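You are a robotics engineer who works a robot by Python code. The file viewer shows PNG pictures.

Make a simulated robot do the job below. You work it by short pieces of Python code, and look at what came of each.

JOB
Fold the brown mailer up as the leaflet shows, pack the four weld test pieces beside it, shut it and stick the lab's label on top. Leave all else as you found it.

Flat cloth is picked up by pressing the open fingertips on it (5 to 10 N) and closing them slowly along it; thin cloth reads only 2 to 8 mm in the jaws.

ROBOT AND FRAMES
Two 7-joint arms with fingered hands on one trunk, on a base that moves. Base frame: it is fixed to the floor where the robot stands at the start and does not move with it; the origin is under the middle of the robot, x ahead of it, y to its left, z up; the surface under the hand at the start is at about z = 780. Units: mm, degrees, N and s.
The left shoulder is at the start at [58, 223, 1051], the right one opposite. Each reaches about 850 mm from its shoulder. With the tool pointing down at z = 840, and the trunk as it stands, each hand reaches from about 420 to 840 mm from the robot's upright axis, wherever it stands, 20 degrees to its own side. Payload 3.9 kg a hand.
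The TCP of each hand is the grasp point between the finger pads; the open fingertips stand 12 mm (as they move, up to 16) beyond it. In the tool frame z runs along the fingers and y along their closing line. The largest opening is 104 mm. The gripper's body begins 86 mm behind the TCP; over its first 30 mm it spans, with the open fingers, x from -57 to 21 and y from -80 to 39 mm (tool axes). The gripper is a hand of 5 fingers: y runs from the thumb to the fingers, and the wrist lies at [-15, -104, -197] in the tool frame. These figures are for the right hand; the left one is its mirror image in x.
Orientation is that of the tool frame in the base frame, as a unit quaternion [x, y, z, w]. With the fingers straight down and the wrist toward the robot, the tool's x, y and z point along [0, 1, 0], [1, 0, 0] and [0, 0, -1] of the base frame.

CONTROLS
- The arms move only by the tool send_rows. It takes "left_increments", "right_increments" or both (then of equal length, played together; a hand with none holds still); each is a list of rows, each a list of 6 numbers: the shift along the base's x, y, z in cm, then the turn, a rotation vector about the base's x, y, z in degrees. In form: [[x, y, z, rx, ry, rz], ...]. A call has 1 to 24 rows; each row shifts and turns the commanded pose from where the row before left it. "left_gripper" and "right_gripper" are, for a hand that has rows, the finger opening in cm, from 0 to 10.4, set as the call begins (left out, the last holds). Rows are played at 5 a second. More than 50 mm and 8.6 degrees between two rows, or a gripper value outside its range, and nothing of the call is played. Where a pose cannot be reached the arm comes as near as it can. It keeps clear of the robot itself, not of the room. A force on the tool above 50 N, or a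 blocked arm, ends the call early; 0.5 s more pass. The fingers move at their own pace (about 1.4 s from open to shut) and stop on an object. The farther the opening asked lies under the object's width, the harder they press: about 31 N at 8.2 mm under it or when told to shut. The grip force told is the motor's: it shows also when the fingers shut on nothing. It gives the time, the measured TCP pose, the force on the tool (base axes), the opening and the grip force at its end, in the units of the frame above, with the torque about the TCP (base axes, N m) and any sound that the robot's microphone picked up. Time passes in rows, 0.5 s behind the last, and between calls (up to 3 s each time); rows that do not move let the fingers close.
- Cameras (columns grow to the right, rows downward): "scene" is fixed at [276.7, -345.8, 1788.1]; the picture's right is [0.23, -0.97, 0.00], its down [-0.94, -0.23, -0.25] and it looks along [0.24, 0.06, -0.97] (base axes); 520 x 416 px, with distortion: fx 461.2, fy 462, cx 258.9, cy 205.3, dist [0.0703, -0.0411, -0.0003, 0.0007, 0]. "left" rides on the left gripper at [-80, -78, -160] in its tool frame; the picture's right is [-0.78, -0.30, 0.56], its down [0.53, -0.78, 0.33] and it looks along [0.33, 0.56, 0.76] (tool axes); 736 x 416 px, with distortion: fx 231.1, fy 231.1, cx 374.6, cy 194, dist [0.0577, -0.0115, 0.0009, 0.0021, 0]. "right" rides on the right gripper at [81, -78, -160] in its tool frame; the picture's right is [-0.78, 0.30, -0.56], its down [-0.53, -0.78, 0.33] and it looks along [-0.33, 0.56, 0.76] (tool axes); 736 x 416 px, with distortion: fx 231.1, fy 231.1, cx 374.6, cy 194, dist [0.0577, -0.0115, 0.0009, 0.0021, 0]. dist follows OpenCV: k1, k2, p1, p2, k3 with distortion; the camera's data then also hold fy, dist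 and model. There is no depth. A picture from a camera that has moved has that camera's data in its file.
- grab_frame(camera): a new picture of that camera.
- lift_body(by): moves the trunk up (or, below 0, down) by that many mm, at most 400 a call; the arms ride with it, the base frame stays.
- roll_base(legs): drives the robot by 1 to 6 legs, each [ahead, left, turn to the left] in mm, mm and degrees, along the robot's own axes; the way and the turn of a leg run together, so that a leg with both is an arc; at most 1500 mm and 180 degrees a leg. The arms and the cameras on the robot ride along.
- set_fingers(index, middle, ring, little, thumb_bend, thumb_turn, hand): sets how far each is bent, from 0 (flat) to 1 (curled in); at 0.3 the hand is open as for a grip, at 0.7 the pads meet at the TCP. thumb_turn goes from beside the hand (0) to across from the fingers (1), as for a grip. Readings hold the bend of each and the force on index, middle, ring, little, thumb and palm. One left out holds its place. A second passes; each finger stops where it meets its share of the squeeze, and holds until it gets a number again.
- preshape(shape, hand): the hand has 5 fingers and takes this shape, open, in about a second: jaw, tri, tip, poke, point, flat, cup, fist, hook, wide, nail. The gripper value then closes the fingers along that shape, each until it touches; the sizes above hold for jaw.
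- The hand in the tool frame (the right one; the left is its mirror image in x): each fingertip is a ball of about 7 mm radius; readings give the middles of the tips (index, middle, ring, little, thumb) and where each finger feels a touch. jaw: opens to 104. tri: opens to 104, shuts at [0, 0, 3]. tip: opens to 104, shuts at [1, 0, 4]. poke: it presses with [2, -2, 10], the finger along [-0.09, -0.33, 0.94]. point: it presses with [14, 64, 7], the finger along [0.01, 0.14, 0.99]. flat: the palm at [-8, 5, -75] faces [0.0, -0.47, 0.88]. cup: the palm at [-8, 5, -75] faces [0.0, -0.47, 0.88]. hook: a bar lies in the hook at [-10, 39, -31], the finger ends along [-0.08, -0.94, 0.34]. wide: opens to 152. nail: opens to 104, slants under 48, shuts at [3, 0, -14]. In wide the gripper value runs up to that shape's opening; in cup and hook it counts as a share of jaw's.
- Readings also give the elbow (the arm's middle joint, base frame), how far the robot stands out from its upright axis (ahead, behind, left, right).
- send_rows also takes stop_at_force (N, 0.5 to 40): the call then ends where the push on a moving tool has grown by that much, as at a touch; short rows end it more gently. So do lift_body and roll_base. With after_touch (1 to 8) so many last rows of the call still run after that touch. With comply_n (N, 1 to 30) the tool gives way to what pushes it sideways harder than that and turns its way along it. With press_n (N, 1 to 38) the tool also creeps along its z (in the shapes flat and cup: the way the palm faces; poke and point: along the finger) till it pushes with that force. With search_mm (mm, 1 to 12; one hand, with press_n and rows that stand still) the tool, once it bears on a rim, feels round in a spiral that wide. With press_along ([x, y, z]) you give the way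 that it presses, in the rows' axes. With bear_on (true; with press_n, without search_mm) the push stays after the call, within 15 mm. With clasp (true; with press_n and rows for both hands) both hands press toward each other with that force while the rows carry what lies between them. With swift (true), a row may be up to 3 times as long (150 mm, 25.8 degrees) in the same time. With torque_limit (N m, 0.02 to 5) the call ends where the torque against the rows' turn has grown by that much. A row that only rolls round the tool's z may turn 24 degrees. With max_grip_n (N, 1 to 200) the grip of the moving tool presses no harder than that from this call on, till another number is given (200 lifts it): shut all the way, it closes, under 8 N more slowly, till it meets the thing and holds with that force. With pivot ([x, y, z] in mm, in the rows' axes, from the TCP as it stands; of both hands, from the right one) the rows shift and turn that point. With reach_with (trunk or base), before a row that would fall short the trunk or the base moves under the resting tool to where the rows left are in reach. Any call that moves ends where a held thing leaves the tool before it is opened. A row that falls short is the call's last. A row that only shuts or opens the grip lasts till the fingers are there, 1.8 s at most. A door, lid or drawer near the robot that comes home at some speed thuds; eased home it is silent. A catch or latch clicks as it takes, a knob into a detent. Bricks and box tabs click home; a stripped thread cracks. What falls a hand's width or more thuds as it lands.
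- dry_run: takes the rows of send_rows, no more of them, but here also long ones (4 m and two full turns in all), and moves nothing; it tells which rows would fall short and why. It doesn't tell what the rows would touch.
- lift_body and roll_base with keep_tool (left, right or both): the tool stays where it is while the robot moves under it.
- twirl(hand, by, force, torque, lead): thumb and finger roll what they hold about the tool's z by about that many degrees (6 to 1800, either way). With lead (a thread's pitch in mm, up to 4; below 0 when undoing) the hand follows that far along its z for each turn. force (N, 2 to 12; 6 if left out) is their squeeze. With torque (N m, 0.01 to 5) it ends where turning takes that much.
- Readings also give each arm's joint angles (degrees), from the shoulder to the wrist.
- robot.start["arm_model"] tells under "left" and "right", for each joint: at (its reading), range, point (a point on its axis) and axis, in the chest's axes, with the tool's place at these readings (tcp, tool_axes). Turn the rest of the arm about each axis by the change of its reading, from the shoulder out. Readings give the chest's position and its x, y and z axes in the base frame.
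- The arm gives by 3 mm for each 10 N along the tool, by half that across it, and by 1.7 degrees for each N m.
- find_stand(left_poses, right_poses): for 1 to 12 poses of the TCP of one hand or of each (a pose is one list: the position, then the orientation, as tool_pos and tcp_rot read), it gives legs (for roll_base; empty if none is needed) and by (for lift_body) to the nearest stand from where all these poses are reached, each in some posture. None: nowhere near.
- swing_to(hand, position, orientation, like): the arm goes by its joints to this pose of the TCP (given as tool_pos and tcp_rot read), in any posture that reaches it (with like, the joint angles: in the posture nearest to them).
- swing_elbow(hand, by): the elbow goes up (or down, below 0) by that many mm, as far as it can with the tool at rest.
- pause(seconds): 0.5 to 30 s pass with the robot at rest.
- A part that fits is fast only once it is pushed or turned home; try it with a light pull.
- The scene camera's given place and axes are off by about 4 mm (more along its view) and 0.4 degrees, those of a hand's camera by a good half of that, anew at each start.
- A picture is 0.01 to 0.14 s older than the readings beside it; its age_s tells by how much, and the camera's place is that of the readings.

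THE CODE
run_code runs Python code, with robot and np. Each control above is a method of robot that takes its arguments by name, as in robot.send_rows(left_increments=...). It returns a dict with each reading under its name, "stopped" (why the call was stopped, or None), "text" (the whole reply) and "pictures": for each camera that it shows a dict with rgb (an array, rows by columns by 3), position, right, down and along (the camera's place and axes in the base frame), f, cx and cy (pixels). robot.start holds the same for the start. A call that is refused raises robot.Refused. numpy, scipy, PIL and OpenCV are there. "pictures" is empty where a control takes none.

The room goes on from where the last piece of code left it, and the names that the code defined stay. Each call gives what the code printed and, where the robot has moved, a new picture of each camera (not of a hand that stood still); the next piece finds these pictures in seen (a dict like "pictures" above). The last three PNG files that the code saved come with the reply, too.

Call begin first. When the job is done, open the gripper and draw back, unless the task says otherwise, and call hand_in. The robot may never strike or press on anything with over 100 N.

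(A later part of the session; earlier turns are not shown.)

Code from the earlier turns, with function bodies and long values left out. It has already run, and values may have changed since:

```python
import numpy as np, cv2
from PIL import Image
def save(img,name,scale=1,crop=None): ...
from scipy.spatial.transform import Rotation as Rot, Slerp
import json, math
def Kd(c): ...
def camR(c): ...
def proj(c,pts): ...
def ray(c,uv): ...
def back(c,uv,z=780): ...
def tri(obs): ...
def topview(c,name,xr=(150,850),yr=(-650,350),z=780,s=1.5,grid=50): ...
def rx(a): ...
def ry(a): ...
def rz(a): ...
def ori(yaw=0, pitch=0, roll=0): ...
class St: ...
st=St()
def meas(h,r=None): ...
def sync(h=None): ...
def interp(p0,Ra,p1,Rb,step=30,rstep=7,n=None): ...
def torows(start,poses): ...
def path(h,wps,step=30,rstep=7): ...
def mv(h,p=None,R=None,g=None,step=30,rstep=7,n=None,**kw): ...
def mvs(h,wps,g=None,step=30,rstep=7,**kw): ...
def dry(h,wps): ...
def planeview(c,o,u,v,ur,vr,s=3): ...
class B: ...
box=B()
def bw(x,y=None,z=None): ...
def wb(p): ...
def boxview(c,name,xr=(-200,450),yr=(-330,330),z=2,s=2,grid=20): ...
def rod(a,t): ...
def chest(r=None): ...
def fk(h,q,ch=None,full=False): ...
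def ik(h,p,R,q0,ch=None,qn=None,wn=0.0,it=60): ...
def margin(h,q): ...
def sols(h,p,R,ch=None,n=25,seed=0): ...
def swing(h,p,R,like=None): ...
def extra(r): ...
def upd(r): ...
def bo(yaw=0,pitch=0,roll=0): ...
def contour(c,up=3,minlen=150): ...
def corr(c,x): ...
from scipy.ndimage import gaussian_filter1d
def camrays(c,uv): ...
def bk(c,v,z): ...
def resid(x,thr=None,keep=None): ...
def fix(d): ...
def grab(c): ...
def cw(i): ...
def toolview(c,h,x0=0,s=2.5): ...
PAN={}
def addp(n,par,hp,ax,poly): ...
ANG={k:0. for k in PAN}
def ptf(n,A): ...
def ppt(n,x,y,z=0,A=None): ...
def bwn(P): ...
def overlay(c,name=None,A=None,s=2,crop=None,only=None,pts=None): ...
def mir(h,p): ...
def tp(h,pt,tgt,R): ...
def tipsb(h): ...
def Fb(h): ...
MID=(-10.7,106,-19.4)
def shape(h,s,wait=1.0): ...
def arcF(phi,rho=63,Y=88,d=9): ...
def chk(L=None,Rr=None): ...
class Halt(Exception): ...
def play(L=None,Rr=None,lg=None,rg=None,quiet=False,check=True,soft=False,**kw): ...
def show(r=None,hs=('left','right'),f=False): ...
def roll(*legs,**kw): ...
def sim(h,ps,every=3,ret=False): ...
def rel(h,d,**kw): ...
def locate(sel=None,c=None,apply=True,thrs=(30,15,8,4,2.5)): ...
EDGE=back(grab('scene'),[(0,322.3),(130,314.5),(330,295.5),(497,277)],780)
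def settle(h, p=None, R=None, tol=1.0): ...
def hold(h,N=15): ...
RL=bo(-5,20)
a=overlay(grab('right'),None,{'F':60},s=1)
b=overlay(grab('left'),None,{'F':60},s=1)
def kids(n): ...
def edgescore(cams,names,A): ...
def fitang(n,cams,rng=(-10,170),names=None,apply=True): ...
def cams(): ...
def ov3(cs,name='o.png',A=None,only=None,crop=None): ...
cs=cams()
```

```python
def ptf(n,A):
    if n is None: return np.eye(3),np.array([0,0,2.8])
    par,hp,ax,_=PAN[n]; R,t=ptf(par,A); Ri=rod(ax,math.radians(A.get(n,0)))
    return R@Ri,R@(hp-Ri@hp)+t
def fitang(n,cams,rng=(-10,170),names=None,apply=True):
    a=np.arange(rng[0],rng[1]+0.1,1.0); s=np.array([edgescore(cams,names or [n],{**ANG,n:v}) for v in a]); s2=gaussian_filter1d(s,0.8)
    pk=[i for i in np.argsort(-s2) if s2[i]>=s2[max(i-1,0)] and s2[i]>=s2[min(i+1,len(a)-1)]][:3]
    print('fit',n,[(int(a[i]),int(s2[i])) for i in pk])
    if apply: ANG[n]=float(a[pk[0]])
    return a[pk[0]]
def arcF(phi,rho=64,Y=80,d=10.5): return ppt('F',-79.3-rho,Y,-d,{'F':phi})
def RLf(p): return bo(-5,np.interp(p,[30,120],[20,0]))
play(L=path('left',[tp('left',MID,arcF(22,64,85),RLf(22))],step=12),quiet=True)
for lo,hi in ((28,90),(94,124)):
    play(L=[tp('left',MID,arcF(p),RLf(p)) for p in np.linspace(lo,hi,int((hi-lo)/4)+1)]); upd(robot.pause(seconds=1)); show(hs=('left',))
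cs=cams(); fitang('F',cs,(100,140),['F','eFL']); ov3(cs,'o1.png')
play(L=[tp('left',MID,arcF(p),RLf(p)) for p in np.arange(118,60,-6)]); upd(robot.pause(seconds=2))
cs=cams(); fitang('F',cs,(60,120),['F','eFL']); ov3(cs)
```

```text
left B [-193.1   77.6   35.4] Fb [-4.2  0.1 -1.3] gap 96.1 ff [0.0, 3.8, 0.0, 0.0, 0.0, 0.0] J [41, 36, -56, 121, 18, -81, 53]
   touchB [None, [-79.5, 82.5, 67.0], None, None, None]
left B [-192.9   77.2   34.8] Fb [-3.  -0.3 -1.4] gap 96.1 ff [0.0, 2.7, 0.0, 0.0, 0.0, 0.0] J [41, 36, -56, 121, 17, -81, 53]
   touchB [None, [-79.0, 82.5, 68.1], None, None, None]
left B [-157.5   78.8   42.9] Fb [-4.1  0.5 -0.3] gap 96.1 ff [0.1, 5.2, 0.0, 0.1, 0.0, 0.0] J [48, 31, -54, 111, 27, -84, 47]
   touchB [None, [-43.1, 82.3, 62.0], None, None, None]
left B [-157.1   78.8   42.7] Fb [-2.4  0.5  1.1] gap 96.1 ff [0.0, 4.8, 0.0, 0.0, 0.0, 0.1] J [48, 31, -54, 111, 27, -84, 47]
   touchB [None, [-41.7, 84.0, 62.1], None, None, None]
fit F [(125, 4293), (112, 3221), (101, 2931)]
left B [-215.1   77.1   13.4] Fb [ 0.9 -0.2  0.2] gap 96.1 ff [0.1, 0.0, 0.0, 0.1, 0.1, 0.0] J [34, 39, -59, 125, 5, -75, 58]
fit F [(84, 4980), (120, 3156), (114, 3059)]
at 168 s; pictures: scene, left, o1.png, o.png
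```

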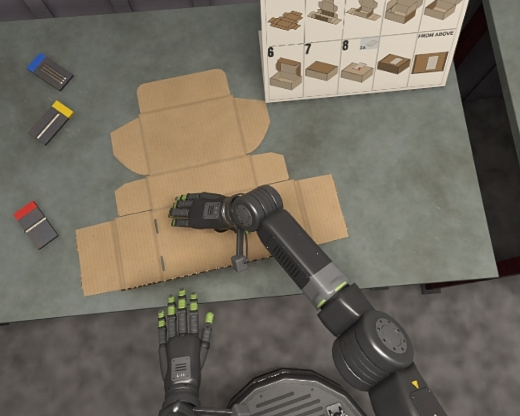

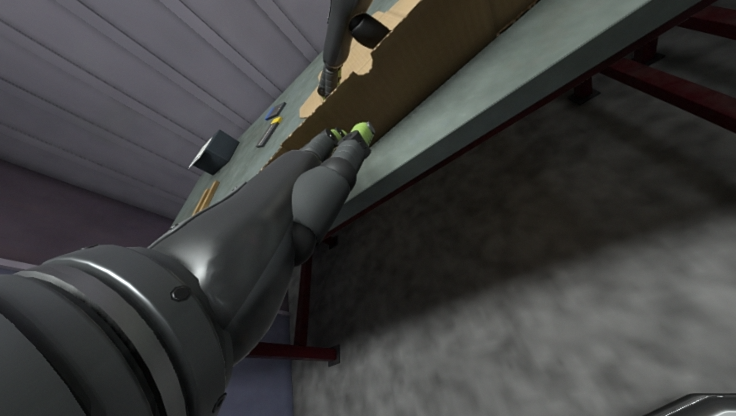

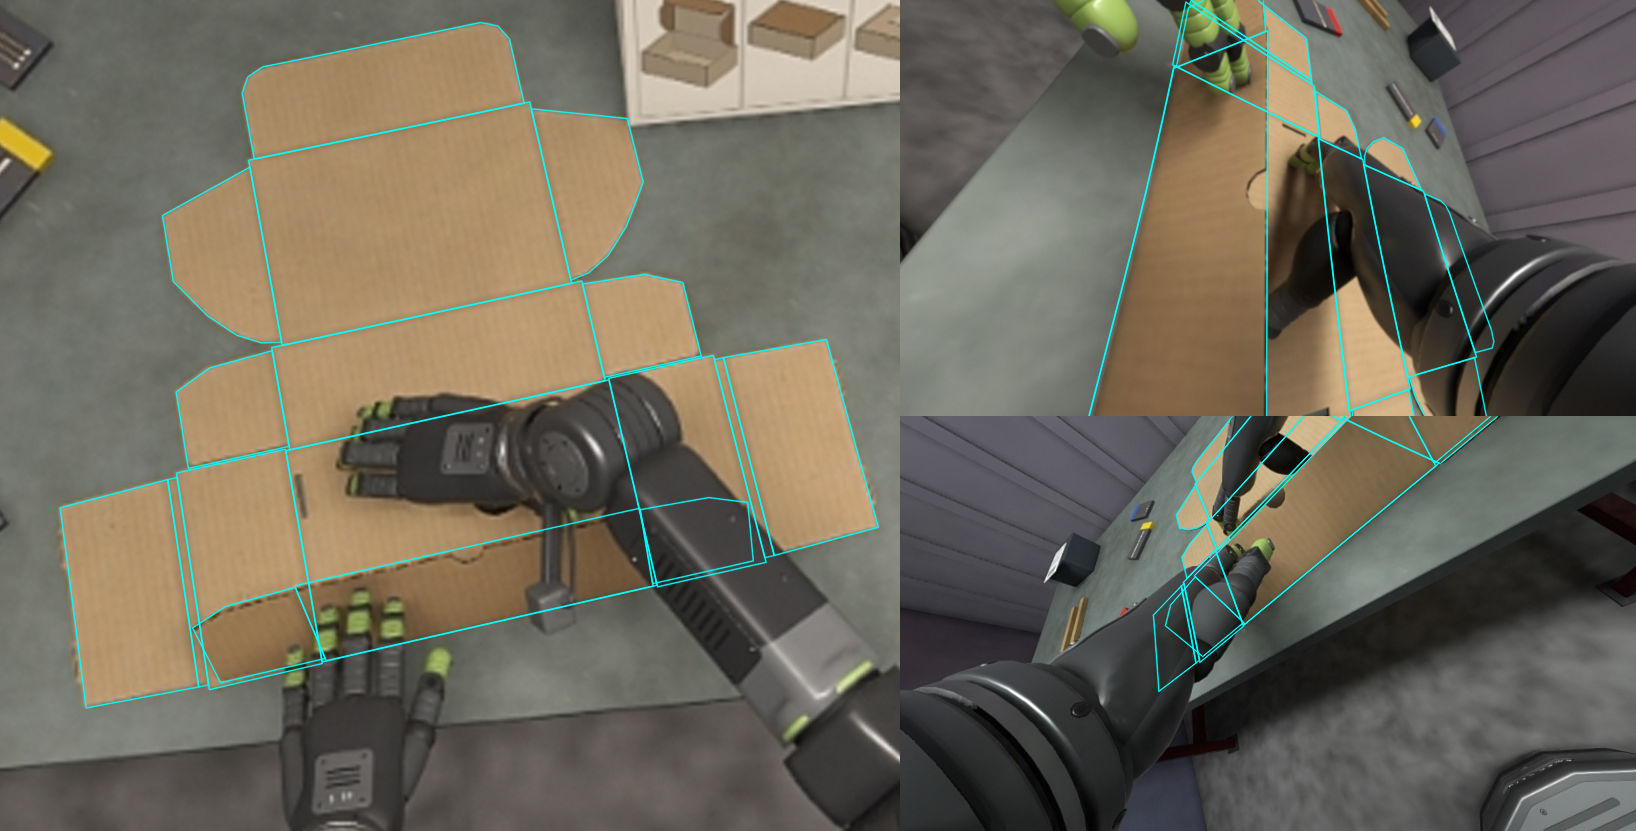

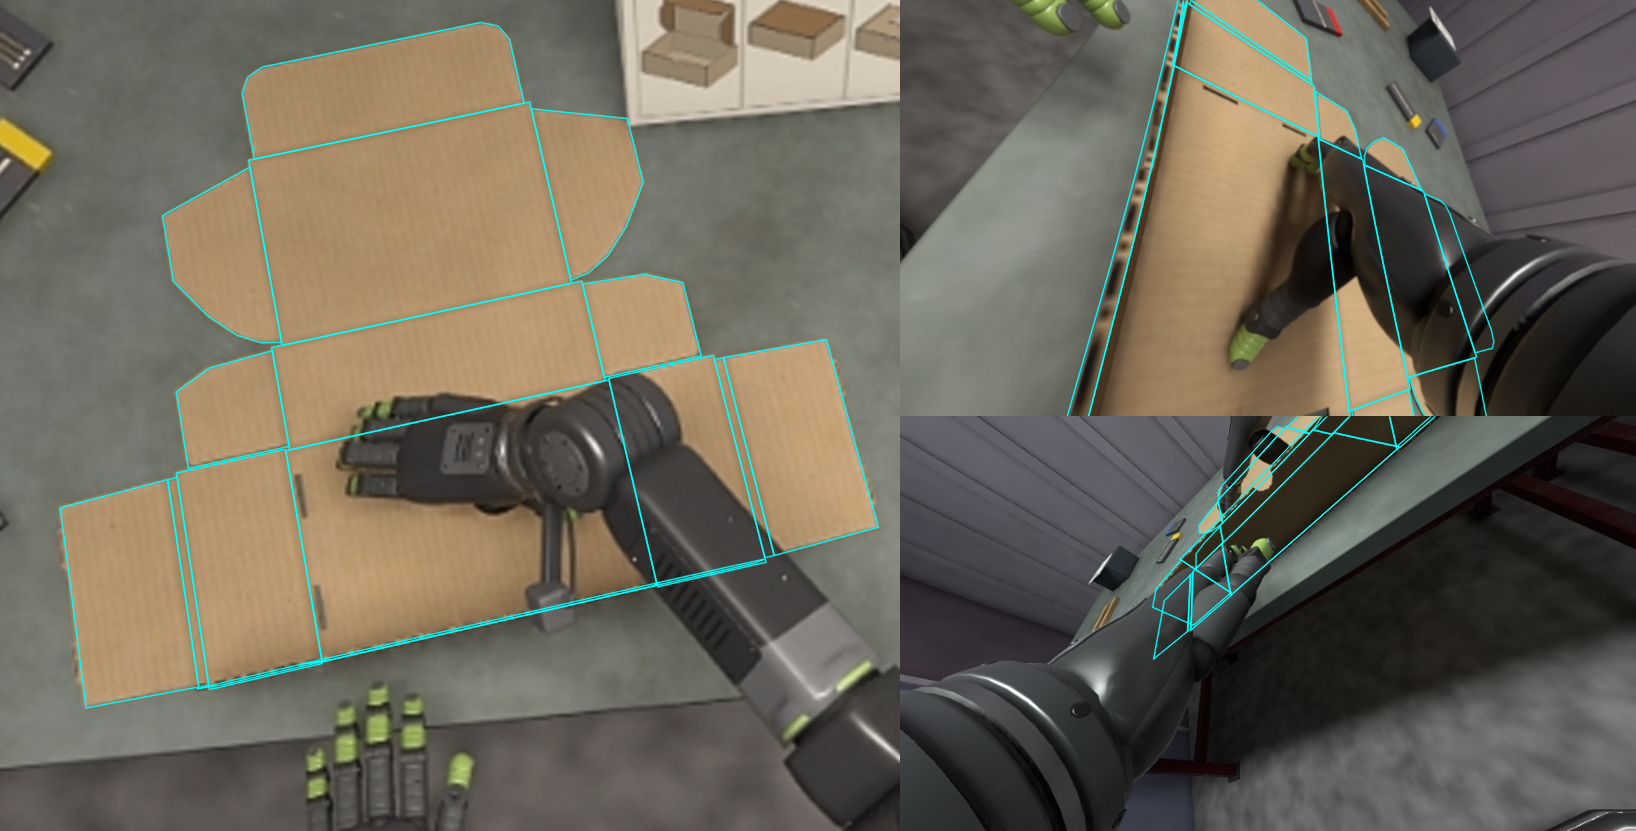

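```python
play(L=[tp('left',MID,arcF(p),RLf(p)) for p in list(np.arange(70,127,5))+[127,127,127]],quiet=True)
play(L=[tp('left',MID,arcF(p),RLf(p)) for p in np.arange(120,60,-6)],quiet=True); upd(robot.pause(seconds=1))
cs=cams(); fitang('F',cs,(70,105),['F','eFL'])
rel('right',(0,0,40),quiet=True); settle('right')
play(L=path('left',[tp('left',MID,(-125,110,100),bo(-5,5)),tp('left',MID,(-40,240,150),bo(-30,5))]),Rr=path('right',[(bw(10,-10,130),bo(60)),(bw(-40,-120,170),bo(20))]))
def stand(X,Y,hd,**kw):
    x,y,a=st.r['robot x, y, heading']; t=bw(X,Y,0)[:2]-[x,y]; d=rz(-a)[:2,:2]@t; turn=box.th+hd-a
    # an arc's way is along the robot's own axes: shift first, then turn
    legs=[[d[0],d[1],0]]+([[0,0,turn]] if abs(turn)>1 else [])
    return roll(*legs,**kw)
stand(-435,95,-8)
shape('right','jaw',0); show(f=True)
```

```text
fit F [(89, 4773), (83, 4341)]
  | stopped in row 2 (right hand): the held thing left the tool; the commanded pose is now the measured one
STOPPED: stopped in row 2 (right hand): the held thing left the tool; the commanded pose is now the
right B [14.3 -1.3 11.9] Fb [-0.3  0.5 -0.8] gap 144.2 ff [0.0, 0.1, 0.1, 0.0, 0.0, 0.0] J [71, 0, -52, 30, 73, -59, -48]
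Traceback (most recent call last):
  File "code33", line 5, in <module>
    rel('right',(0,0,40),quiet=True); settle('right')
    ~~~^^^^^^^^^^^^^^^^^^^^^^^^^^^^^
  File "code25", line 2, in rel
    def rel(h,d,**kw): return mv(h,st.cmd[h][0]+rz(box.th)@np.array(d,float),**kw)
                              ~~^^^^^^^^^^^^^^^^^^^^^^^^^^^^^^^^^^^^^^^^^^^^^^^^^^
  File "code3", line 71, in mv
    return play(L=ps,lg=g,**kw) if h=='left' else play(Rr=ps,rg=g,**kw)
                                                  ~~~~^^^^^^^^^^^^^^^^^
  File "code21", line 15, in play
    if r['bad'] and not soft and not (r['stopped'] and 'as much as was asked' in r['stopped']): raise Halt('move ended early')
                                                                                                ^^^^^^^^^^^^^^^^^^^^^^^^^^^^^^
Halt: move ended early
at 176 s; pictures: scene, right
```

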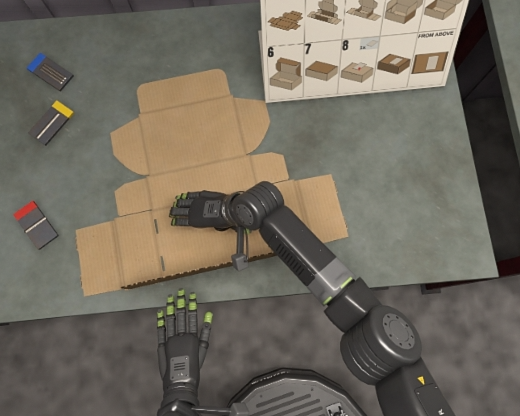

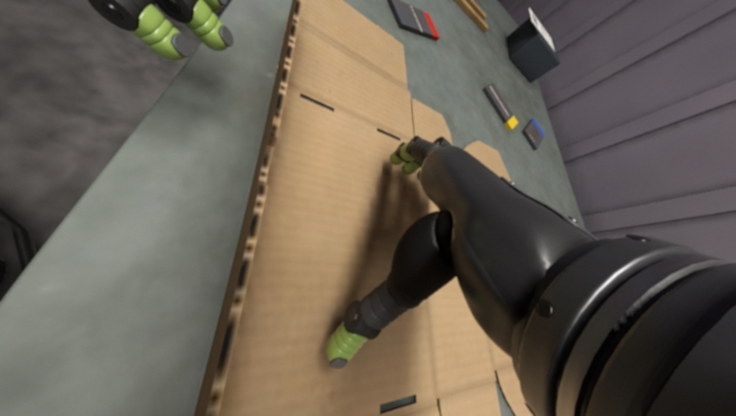

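```python
def unhold(h,dz=30):
    p,R=meas(h); tgt=p+[0,0,dz]
    mv(h,tgt,quiet=True,soft=True,check=False,step=10); settle(h,tgt,R)
unhold('right',25)
play(L=path('left',[tp('left',MID,(-125,110,100),bo(-5,5)),tp('left',MID,(-40,240,150),bo(-30,5))]),Rr=path('right',[(bw(10,-10,130),bo(60)),(bw(-60,-120,170),bo(20))]))
def stand(X,Y,hd,**kw):
    x,y,a=st.r['robot x, y, heading']; t=bw(X,Y,0)[:2]-[x,y]; d=rz(-a)[:2,:2]@t; turn=box.th+hd-a
    legs=[[d[0],d[1],0]]+([[0,0,turn]] if abs(turn)>1 else [])
    return roll(*legs,**kw)
stand(-435,95,-8)
shape('right','jaw',0); show(f=True)
```

```text
left B [-138.2  282.8  119.5] Fb [-0.6 -0.1  0.1] gap 96.1 ff [0.1, 0.0, 0.0, 0.0, 0.0, 0.0] J [51, 60, -41, 98, 78, -61, -9]
right B [ -62.4 -121.8  169.6] Fb [ 0.2 -0.4  0.5] gap 144.2 ff [0.0, 0.0, 0.0, 0.0, 0.0, 0.0] J [69, 30, -53, 98, 46, -86, 38]
robot [4.0, -302.6, 18.7] [-429.   90.    0.] None
left B [138.7 319.  120.3] Fb [ 0.6 -0.2  0.2] gap 96.1 ff [0.0, 0.0, 0.0, 0.0, 0.1, 0.0] J [51, 60, -41, 98, 78, -61, -9]
   tipsB [[199.4, 247.1, 154.1], [222.5, 257.4, 149.2], [231.3, 278.0, 153.0], [226.1, 311.0, 158.8], [148.8, 254.0, 172.6]] elb [-195.  565.  246.]
right B [122.6 -90.3 169.2] Fb [ 0.3 -0.1  0.4] gap 101.3 ff [0.0, 0.1, 0.0, 0.0, 0.0, 0.1] J [69, 30, -53, 98, 46, -86, 38]
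   tipsB [[180.9, -77.5, 166.7], [183.5, -93.8, 165.6], [190.7, -109.1, 171.0], [186.6, -125.5, 189.5], [63.0, -96.5, 168.1]] elb [-177. -316.  244.]
at 185 s; pictures: scene, right, left
```

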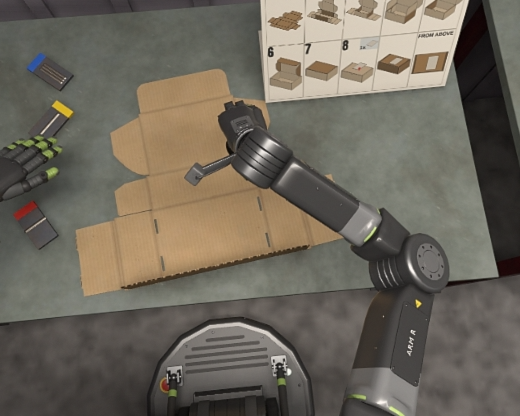

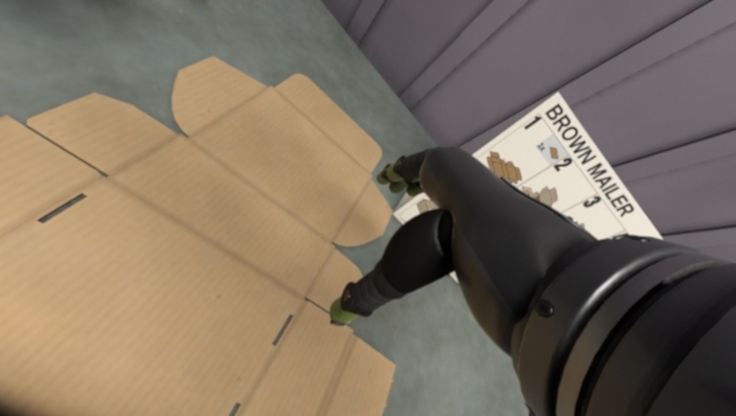

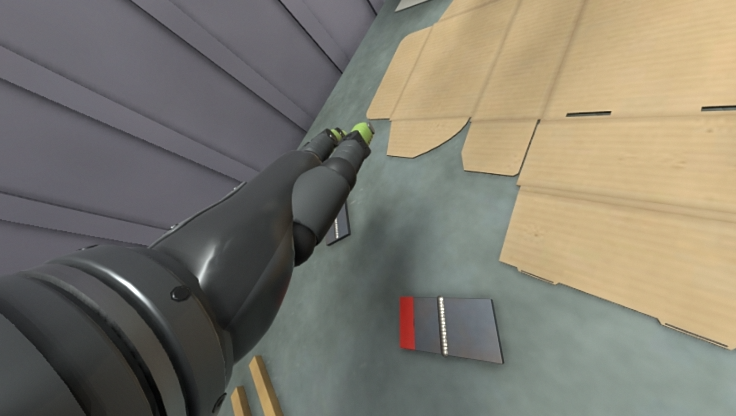

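```python
def poseBk(phi,r=66,Y=98,d=10.8,lag=None):
    de=np.interp(phi,[0,15,35,55,130],[-12,-12,-2,10,12]); ga=np.interp(phi,[0,40,90],[0,0,20])
    ro=np.interp(phi,[0,15,60,130],[0,0,52,105]) if lag is None else phi-lag
    R=rz(box.th)@ry(-ro)@ori(-90-ga,32+de)
    return tp('left',MID,ppt('Bk',79.3+r,Y,-d,{'Bk':phi}),R)
L=path('left',[tp('left',MID,(145,240,40),bo(-90,20))]+[poseBk(p) for p in range(15,131,10)])
sim('left',L,3)
locate(lambda x,y:x>-70)
mvs('right',[(bw(-20,0,160),bo(5)),(bw(-79.5,45,115),bo(0))],g=50); settle('right'); show(hs=('right',),f=True)
cs=cams(); fitang('F',cs,(80,100),['F','eFL','eFR']); ov3(cs)
```

```text
l 0 [ 49  60 -40  95  84 -59 -20] err 0.0 0.0 elb [-198.  565.  241.] wr [ 68. 428. 287.]
  l 3 [ 44  55 -37  80 103 -63 -56] err 0.0 0.0 elb [-195.  548.  214.] wr [ 97. 466. 223.]
  l 6 [ 47  45 -37  57 111 -78 -86] err 0.0 0.0 elb [-165.  508.  192.] wr [135. 493. 157.]
  l 9 [ 49  38 -39  52 110 -79 -92] err 0.0 0.0 elb [-147.  471.  176.] wr [150. 442. 123.]
  l 12 [ 48  30 -42  55 106 -71 -87] err 0.0 0.0 elb [-138.  434.  159.] wr [150. 357. 105.]
  l 15 [  42   31  -35   59  110  -64 -105] err 0.0 0.0 elb [-161.  440.  138.] wr [128. 367.  86.]
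  l 18 [  41   27  -29   53  115  -69 -130] err 0.0 0.0 elb [-159.  420.  129.] wr [134. 372.  66.]
  l 21 [  46   25  -29   47  115  -75 -147] err 0.0 0.0 elb [-140.  407.  142.] wr [155. 370.  82.]
  l 24 [  45   28  -29   58  111  -73 -151] err 0.0 0.0 elb [-147.  426.  144.] wr [149. 364. 122.]
  l 27 [  42   32  -30   71  107  -69 -153] err 0.0 0.0 elb [-161.  449.  143.] wr [127. 357. 156.]
  l 30 [  36   35  -27   82  105  -63 -157] err 0.0 0.0 elb [-185.  467.  134.] wr [ 94. 355. 166.]
  l 33 [  30   37  -24   91  103  -57 -165] err 0.0 0.0 elb [-213.  481.  124.] wr [ 60. 355. 165.]
  l 34 [  28   38  -23   93  103  -56 -168] err 0.0 0.0 elb [-222.  485.  120.] wr [ 48. 355. 163.]
locate [ 429.35 -194.04   26.03] inl 0.71 rms 0.34 shift [0.4 0.4] -0.07
right B [-77.7  43.7 115.2] Fb [-0.3 -0.8  0.2] gap 49.5 ff [0.0, 0.0, 0.1, 0.0, 0.1, 0.0] J [73, 20, -82, 132, 37, -107, 91]
right B [-79.5  44.9 114.7] Fb [ 0.5 -0.5  0.5] gap 49.5 ff [0.0, 0.0, 0.0, 0.1, 0.0, 0.0] J [76, 20, -84, 132, 39, -106, 94]
   tipsB [[-47.3, 50.6, 110.7], [-47.7, 33.6, 110.8], [-46.7, 17.3, 114.1], [-43.8, 2.6, 126.1], [-112.8, 45.2, 112.1]] elb [-141. -266.  257.]
fit F [(89, 5700), (82, 5035)]
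at 188 s; pictures: scene, right, o.png
```

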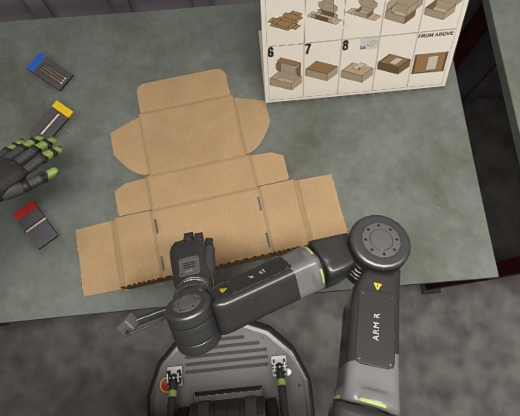

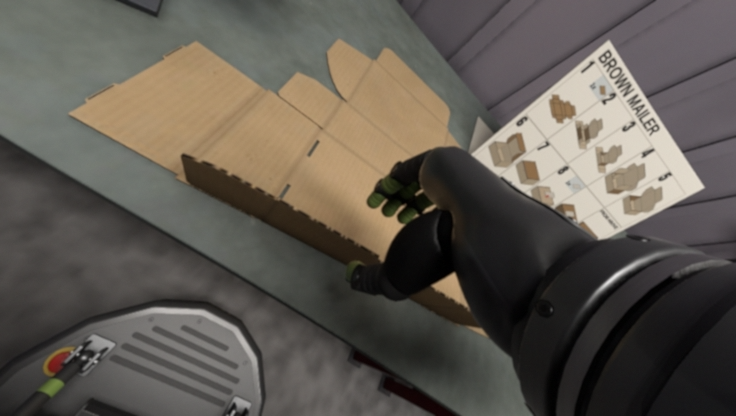

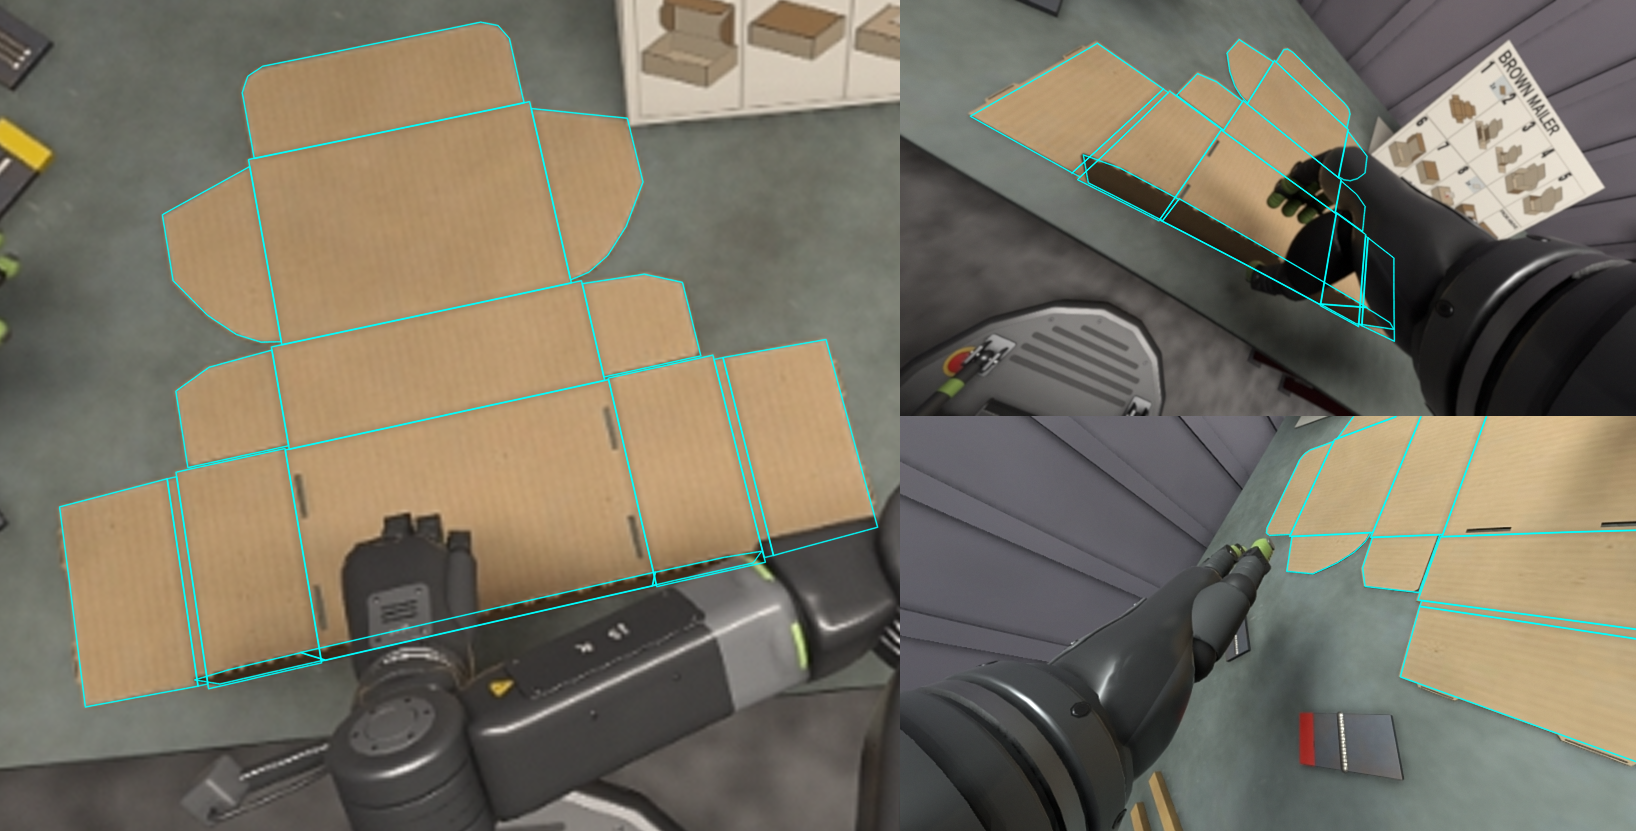

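```python
BODY=[((-15,-104,-197),50,'wrist'),((-15,-71,-153),37,'flange'),((-15,-55,-130),31,'neck'),((3,-30,-108),20,'palm'),((-35,-30,-108),20,'palm'),((6,0,-92),16,'palm'),((-42,-5,-94),16,'palm'),((8,28,-80),13,'kn'),((-12,30,-82),13,'kn'),((-30,24,-82),13,'kn'),((-46,14,-80),12,'kn'),((86,-86,-172),24,'cam'),((45,-80,-163),9,'camarm')]
def fingers_sph(kind):
    S=[]
    def chain(pts,r,n):
        for a,b in zip(pts[:-1],pts[1:]):
            for t in np.linspace(0,1,4)[1:]: S.append((tuple(np.array(a)*(1-t)+np.array(b)*t),r,n))
    if kind=='flat':
        for a,b,n in (((8,28,-78),(11.4,96,-25.8),'idx'),((-12,30,-72),(-10.7,106,-19.4),'mid'),((-30,24,-74),(-33,97,-24),'ring'),((-46,14,-74),(-54,73,-33),'lit')): chain([a,(np.array(a)+b)/2,b],7.6,n)
        chain([(14,-22,-90),(30,15,-70),(40,57,-47)],9,'th')
    return S
def bpts(h,pose,extra_s=()):
    p,R=pose; S=BODY+list(extra_s)
    return wb(np.array([mir(h,s[0]) for s in S])@R.T+p),np.array([s[1] for s in S]),[s[2] for s in S]
def pdist(n,P,A):
    R,t=ptf(n,{**ANG,**A}); Q=(P-t)@R; poly=PAN[n][3][:,:2].astype(np.float32)
    d2=np.array([max(0,-cv2.pointPolygonTest(poly,(float(q[0]),float(q[1])),True)) for q in Q]); dz=np.maximum(np.abs(Q[:,2]+1.4)-1.4,0)
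    return np.hypot(d2,dz)
def clear(h,pose,A={},kind=None,panels=None,skip=(),lim=12):
    P,r,nm=bpts(h,pose,fingers_sph(kind) if isinstance(kind,str) else (kind or ())); out={}
    for i in range(len(P)):
        if P[i,2]-r[i]<lim+10: k=nm[i]+'-table'; out[k]=min(out.get(k,99),round(P[i,2]-r[i]))
    for n in (panels or PAN):
        d=pdist(n,P,A)-r
        for i in np.where(d<lim)[0]:
            if nm[i] not in skip: k=nm[i]+'-'+n; out[k]=min(out.get(k,99),round(d[i]))
    return out
def poseBk(phi,r=66,Y=98,d=10.8):
    de=np.interp(phi,[0,15,35,55,80,130],[-12,-12,-6,5,12,14]); ga=np.interp(phi,[0,25,50,80],[0,0,13,20])
    ro=np.interp(phi,[0,15,60,100,130],[0,0,50,85,98])
    return tp('left',MID,ppt('Bk',79.3+r,Y,-d,{'Bk':phi}),rz(box.th)@ry(-ro)@ori(-90-ga,32+de))
for p in range(15,131,10): print(p,np.round(bpts('left',poseBk(p))[0][0]),clear('left',poseBk(p),{'Bk':p},'flat',['Bk','eBL','lid','wL'],lim=5))
mv('right',bw(-79.5,45,60),step=10,quiet=True)
r=mv('right',g=0,n=8,max_grip_n=20); print(r['right_gripper_force'])
r=mv('right',bw(-85,48,100),bo(0,-4),step=5)
```

```text
15 [150. 356. 105.] {'idx-table': 4, 'mid-table': 2, 'ring-table': 3, 'lit-table': 3, 'th-table': 10, 'idx-Bk': -8, 'mid-Bk': -3, 'ring-Bk': 4, 'idx-eBL': -6, 'mid-eBL': -7, 'ring-eBL': 5, 'th-eBL': 2, 'ring-lid': 5, 'ring-wL': -2, 'lit-wL': 4}
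25 [132. 361. 102.] {'idx-table': 11, 'mid-table': 13, 'th-table': 8, 'idx-Bk': -7, 'mid-Bk': -3, 'ring-Bk': 5, 'idx-eBL': -8, 'mid-eBL': -8, 'ring-eBL': 5, 'th-eBL': -2, 'ring-wL': 0}
35 [140. 363. 105.] {'th-table': 9, 'idx-Bk': -6, 'mid-Bk': -2, 'kn-eBL': -2, 'idx-eBL': -8, 'mid-eBL': -7, 'th-eBL': -7, 'ring-wL': 1}
45 [155. 365. 106.] {'cam-table': 15, 'th-table': 9, 'idx-Bk': -4, 'mid-Bk': 0, 'kn-eBL': -7, 'idx-eBL': -8, 'mid-eBL': 0, 'th-eBL': -7}
55 [166. 363. 112.] {'cam-table': 8, 'th-table': 11, 'idx-Bk': -2, 'mid-Bk': 0, 'kn-eBL': 0, 'idx-eBL': -1, 'mid-eBL': 3, 'th-eBL': 0}
65 [163. 360. 126.] {'cam-table': 12, 'idx-Bk': -1, 'mid-Bk': 0, 'idx-eBL': 0, 'mid-eBL': 5, 'th-eBL': 3}
75 [159. 357. 141.] {'idx-Bk': -1, 'mid-Bk': 0, 'idx-eBL': 0}
85 [144. 354. 155.] {'idx-Bk': -1, 'mid-Bk': 0, 'idx-eBL': 0}
95 [121. 354. 163.] {'idx-Bk': -1, 'mid-Bk': 0, 'idx-eBL': 0}
105 [100. 354. 166.] {'idx-Bk': -2, 'mid-Bk': 0, 'idx-eBL': -1, 'th-eBL': 4}
115 [ 83. 354. 166.] {'idx-Bk': -4, 'mid-Bk': 0, 'idx-eBL': -2, 'th-eBL': 2}
125 [ 67. 354. 163.] {'idx-Bk': -5, 'mid-Bk': 0, 'idx-eBL': -3, 'th-eBL': -1}
right B [-82.8  43.9  60.2] Fb [-0.5  0.4  0.1] gap 0.0 ff [13.8, 2.1, 3.3, 1.1, 20.3, 0.1] J [70, 21, -90, 129, 30, -101, 93]
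   touchB [[-84.8, 47.9, 56.5], [-84.8, 32.8, 57.1], [-85.2, 17.3, 60.1], [-85.9, 0.6, 71.5], [-88.1, 44.4, 57.7]]
20.3
right B [-87.   48.4  98.5] Fb [-0.   0.1 -0.6] gap 0.0 ff [13.7, 2.5, 2.7, 0.3, 19.1, 0.1] J [75, 20, -85, 130, 41, -105, 94]
   touchB [[-88.9, 52.7, 94.7], [-89.4, 37.4, 95.7], [-89.8, 20.9, 98.6], None, [-91.9, 48.4, 97.1]]
at 196 s; pictures: scene, right
```

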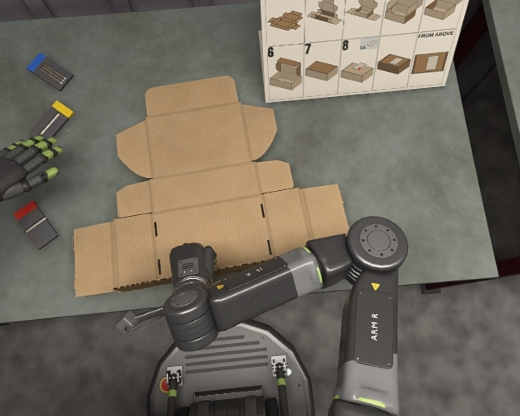

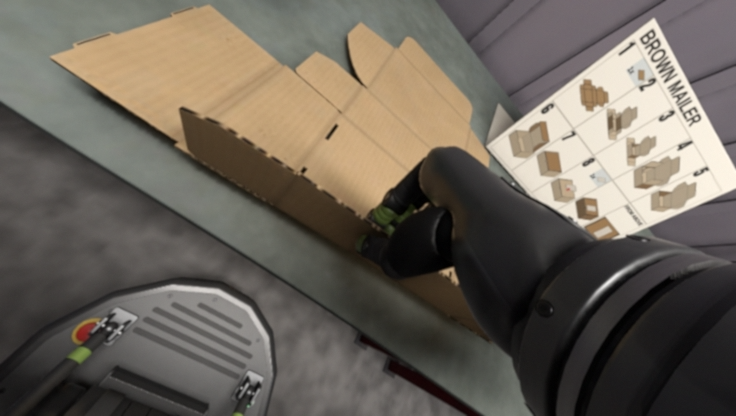

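```python
r=mvs('right',[(bw(-103,48,110),bo(3,-5)),(bw(-103,48,125),bo(9,-7))],step=5,rstep=1.5)
r=mv('right',bw(-92,50,170),bo(9,-13),step=5)
cs=cams(); Image.fromarray(np.hstack([cv2.resize(cs[0]['rgb'],None,fx=2,fy=2),np.vstack([cs[1]['rgb'],cs[2]['rgb']])])).save('o.png')
```

```text
right B [-104.1   48.1  123.7] Fb [-0.   0.1 -1. ] gap 0.0 ff [12.2, 3.6, 2.4, 0.4, 18.0, 0.2] J [81, 22, -84, 133, 52, -99, 88]
   touchB [[-106.6, 53.9, 120.7], [-104.6, 36.7, 120.9], [-102.9, 20.8, 123.6], None, [-108.9, 48.8, 120.8]]
right B [-94.6  50.8 169.8] Fb [ 0.2  0.2 -1. ] gap 0.0 ff [15.1, 2.0, 2.2, 0.0, 19.0, 0.0] J [89, 21, -79, 127, 67, -98, 85]
   touchB [[-96.8, 58.1, 164.7], [-95.6, 40.9, 168.3], [-95.9, 24.9, 171.1], None, [-99.2, 50.8, 168.2]]
at 201 s; pictures: scene, right, o.png
```

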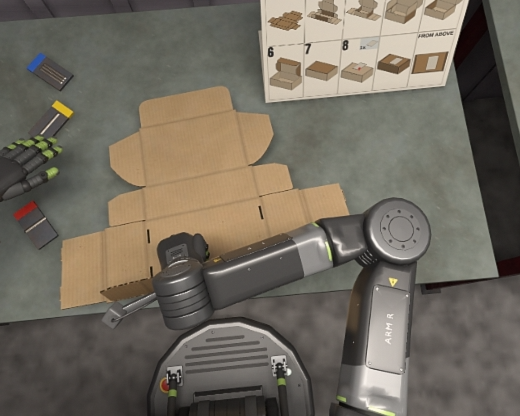

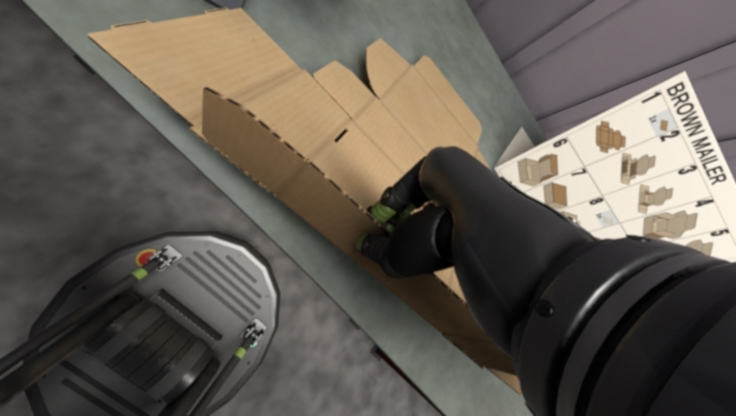

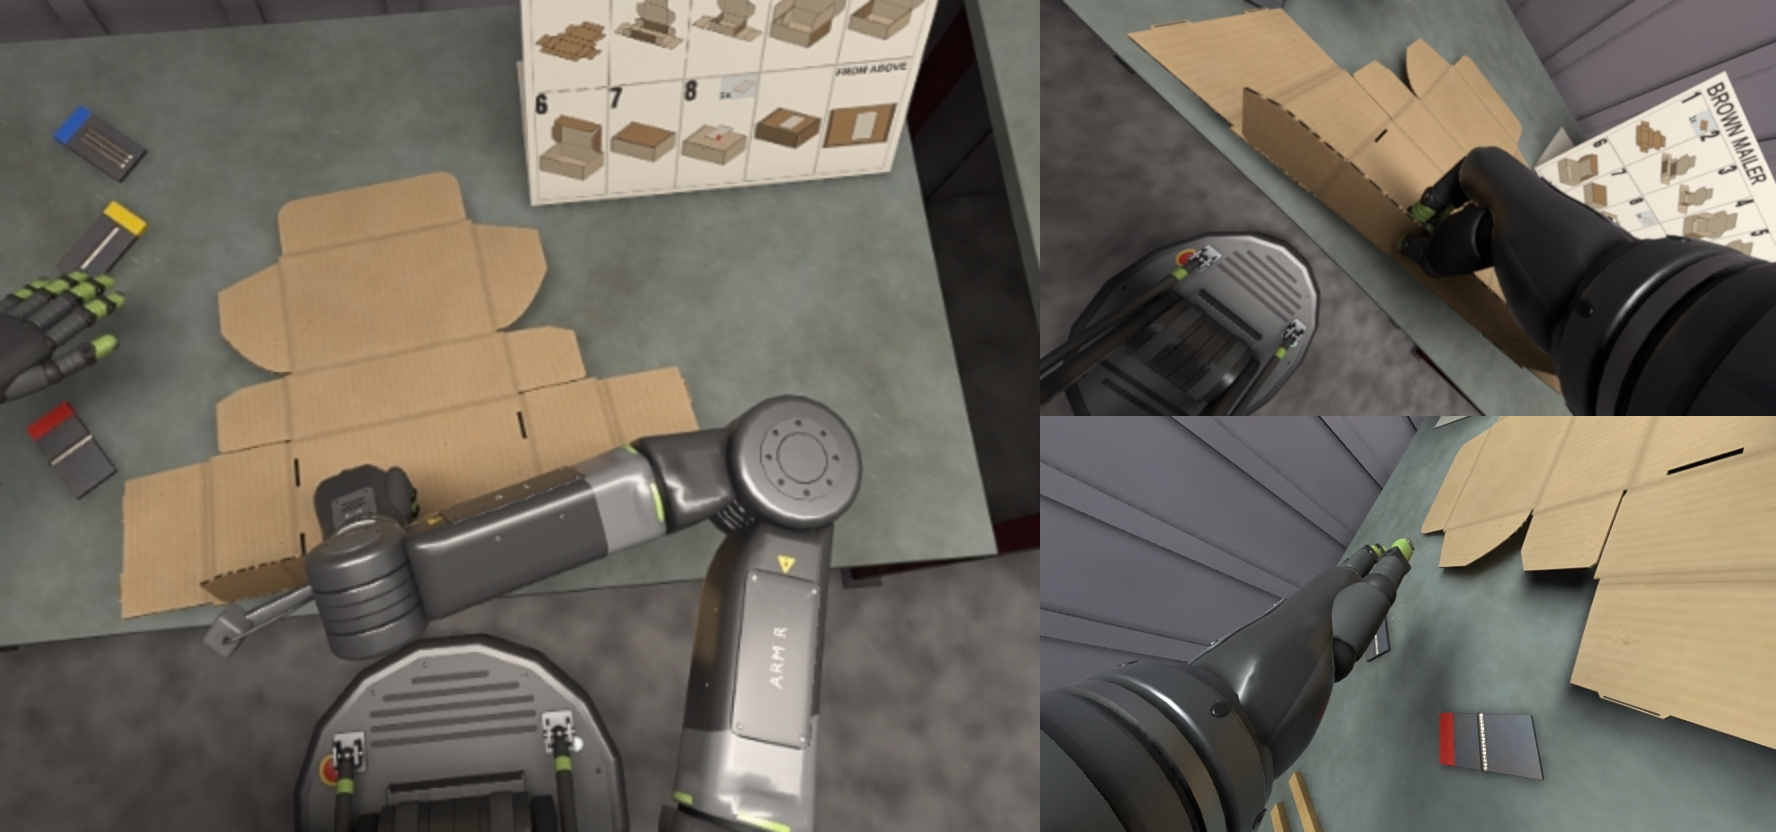

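```python
for nm,a,b in (('ear82',(110,226),(557,152)),('ear142',(108.5,202.5),(485,154)),('w284',(109.5,146),(400,150)),('w229',(111,166),(436,151)),('side',(62.5,240.5),(532,268))):
    p,e=tri([(cs[0],a),(cs[2],b)]); print(nm,np.round(wb(p),1),e)
print(np.round(wb(back(cs[0],[(141,129),(235.5,110.5)],792)),1))
```

```text
ear82 [ 47.5 198.4  63.2] [array([0. , 0.3]), array([-1.1, -0.2])]
ear142 [103.6 197.7  51.5] [array([-0.2, -0.5]), array([1.2, 0.2])]
w284 [240.9 184.   23.1] [array([0., 0.]), array([-0.1,  0. ])]
w229 [184.8 184.2  27.1] [array([1.6, 2.7]), array([-5.2, -0.1])]
side [ 39.1 295.   66.9] [array([-0. , -0.2]), array([0.6, 0.4])]
[[ 271.5  110.6   12. ]
 [ 268.7 -111.    12. ]]
at 201 s; pictures: none, as the robot has not moved
```

```python
RLi=bo(-90,19)
mvs('left',[tp('left',MID,(150,240,110),bo(-60,12)),tp('left',MID,(116,228,60),RLi),tp('left',MID,(116,222,16),RLi)],step=20,quiet=True); settle('left'); show(hs=('left',),f=True)
r=mv('left',*tp('left',MID,(116,100,14),RLi),step=8,stop_at_force=4)
```

```text
left B [105.2 317.2 -36.9] Fb [0.4 0.2 0.1] gap 96.1 ff [0.1, 0.0, 0.0, 0.0, 0.1, 0.1] J [42, 43, -36, 58, 111, -79, -93]
   tipsB [[93.8, 234.5, 18.3], [117.1, 223.7, 15.9], [138.2, 231.9, 17.7], [160.0, 257.8, 17.5], [64.4, 279.5, 26.2]] elb [-178.  499.  176.]
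left B [104.3 192.5 -40.5] Fb [ 0.3  1.  -0.6] gap 96.1 ff [0.0, 0.0, 0.0, 0.3, 0.0, 0.6] J [43, 35, -41, 67, 104, -68, -80]
at 210 s; pictures: scene, left
```

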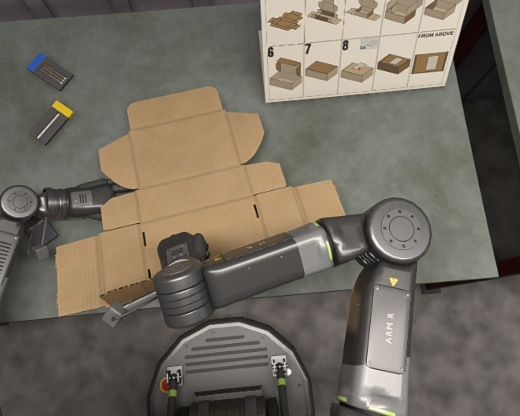

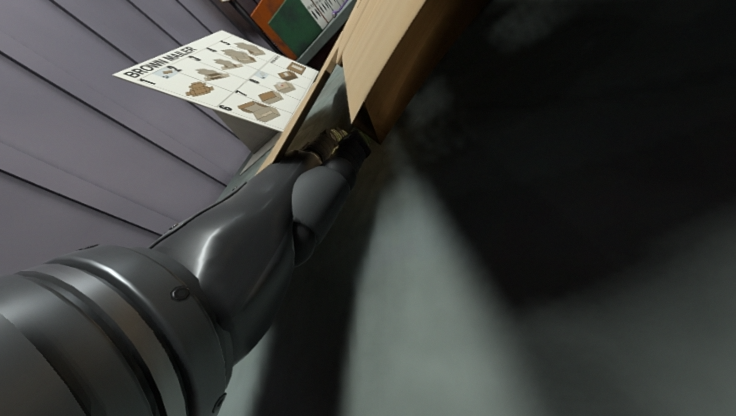

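```python
r=mv('right',bw(-112,45,115),bo(9,-3),step=5,rstep=1.5)
c1=cams()
r=mv('right',bw(-122,42,75),bo(8,5),step=4,rstep=1.5,stop_at_force=3)
cs=cams(); show(f=True)
def sheet(cs,name='o.png'): Image.fromarray(np.hstack([cv2.resize(cs[0]['rgb'],None,fx=2,fy=2,interpolation=cv2.INTER_CUBIC),np.vstack([cs[1]['rgb'],cs[2]['rgb']])])).save(name)
sheet(c1,'o1.png'); sheet(cs)
```

```text
right B [-114.    45.5  111.6] Fb [ 0.3 -1.   0. ] gap 0.0 ff [15.7, 2.0, 1.6, 0.0, 19.2, 0.0] J [83, 22, -91, 137, 45, -98, 94]
   touchB [[-116.1, 53.2, 107.4], [-115.1, 34.9, 110.0], [-114.4, 18.2, 111.8], None, [-118.4, 44.8, 108.9]]
  off cmd right [-2.1 -0.4 -3.4] 0.2
right B [-124.8   43.1   74.9] Fb [0.1 0.9 1.1] gap 0.0 ff [13.6, 3.4, 2.4, 0.0, 18.9, 0.1] J [78, 22, -101, 141, 27, -100, 101]
   touchB [[-126.3, 50.3, 71.0], [-125.4, 32.8, 72.2], [-124.8, 15.7, 73.7], None, [-127.9, 43.0, 71.1]]
left B [104.7 192.5 -39.3] Fb [-0.8  0.3 -1.1] gap 96.1 ff [0.0, 0.0, 0.1, 0.1, 0.0, 0.9] J [44, 36, -43, 68, 105, -67, -80]
   tipsB [[93.2, 109.9, 15.9], [116.5, 99.1, 13.5], [137.6, 107.4, 15.4], [158.6, 134.0, 15.4], [63.8, 154.9, 23.8]] elb [-164.  465.  153.]
right B [-124.8   43.1   74.9] Fb [0.1 0.9 1.1] gap 0.0 ff [13.6, 3.4, 2.4, 0.0, 18.9, 0.1] J [78, 22, -101, 141, 27, -100, 101]
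   tipsB [[-122.5, 49.4, 70.5], [-120.5, 33.6, 73.2], [-120.5, 16.6, 75.6], [-119.4, 0.9, 87.5], [-134.3, 43.1, 70.8]] elb [-144. -274.  266.]
   touchB [[-126.3, 50.3, 71.0], [-125.4, 32.8, 72.2], [-124.8, 15.7, 73.7], None, [-127.9, 43.0, 71.1]]
at 216 s; pictures: scene, right, o1.png, o.png
```

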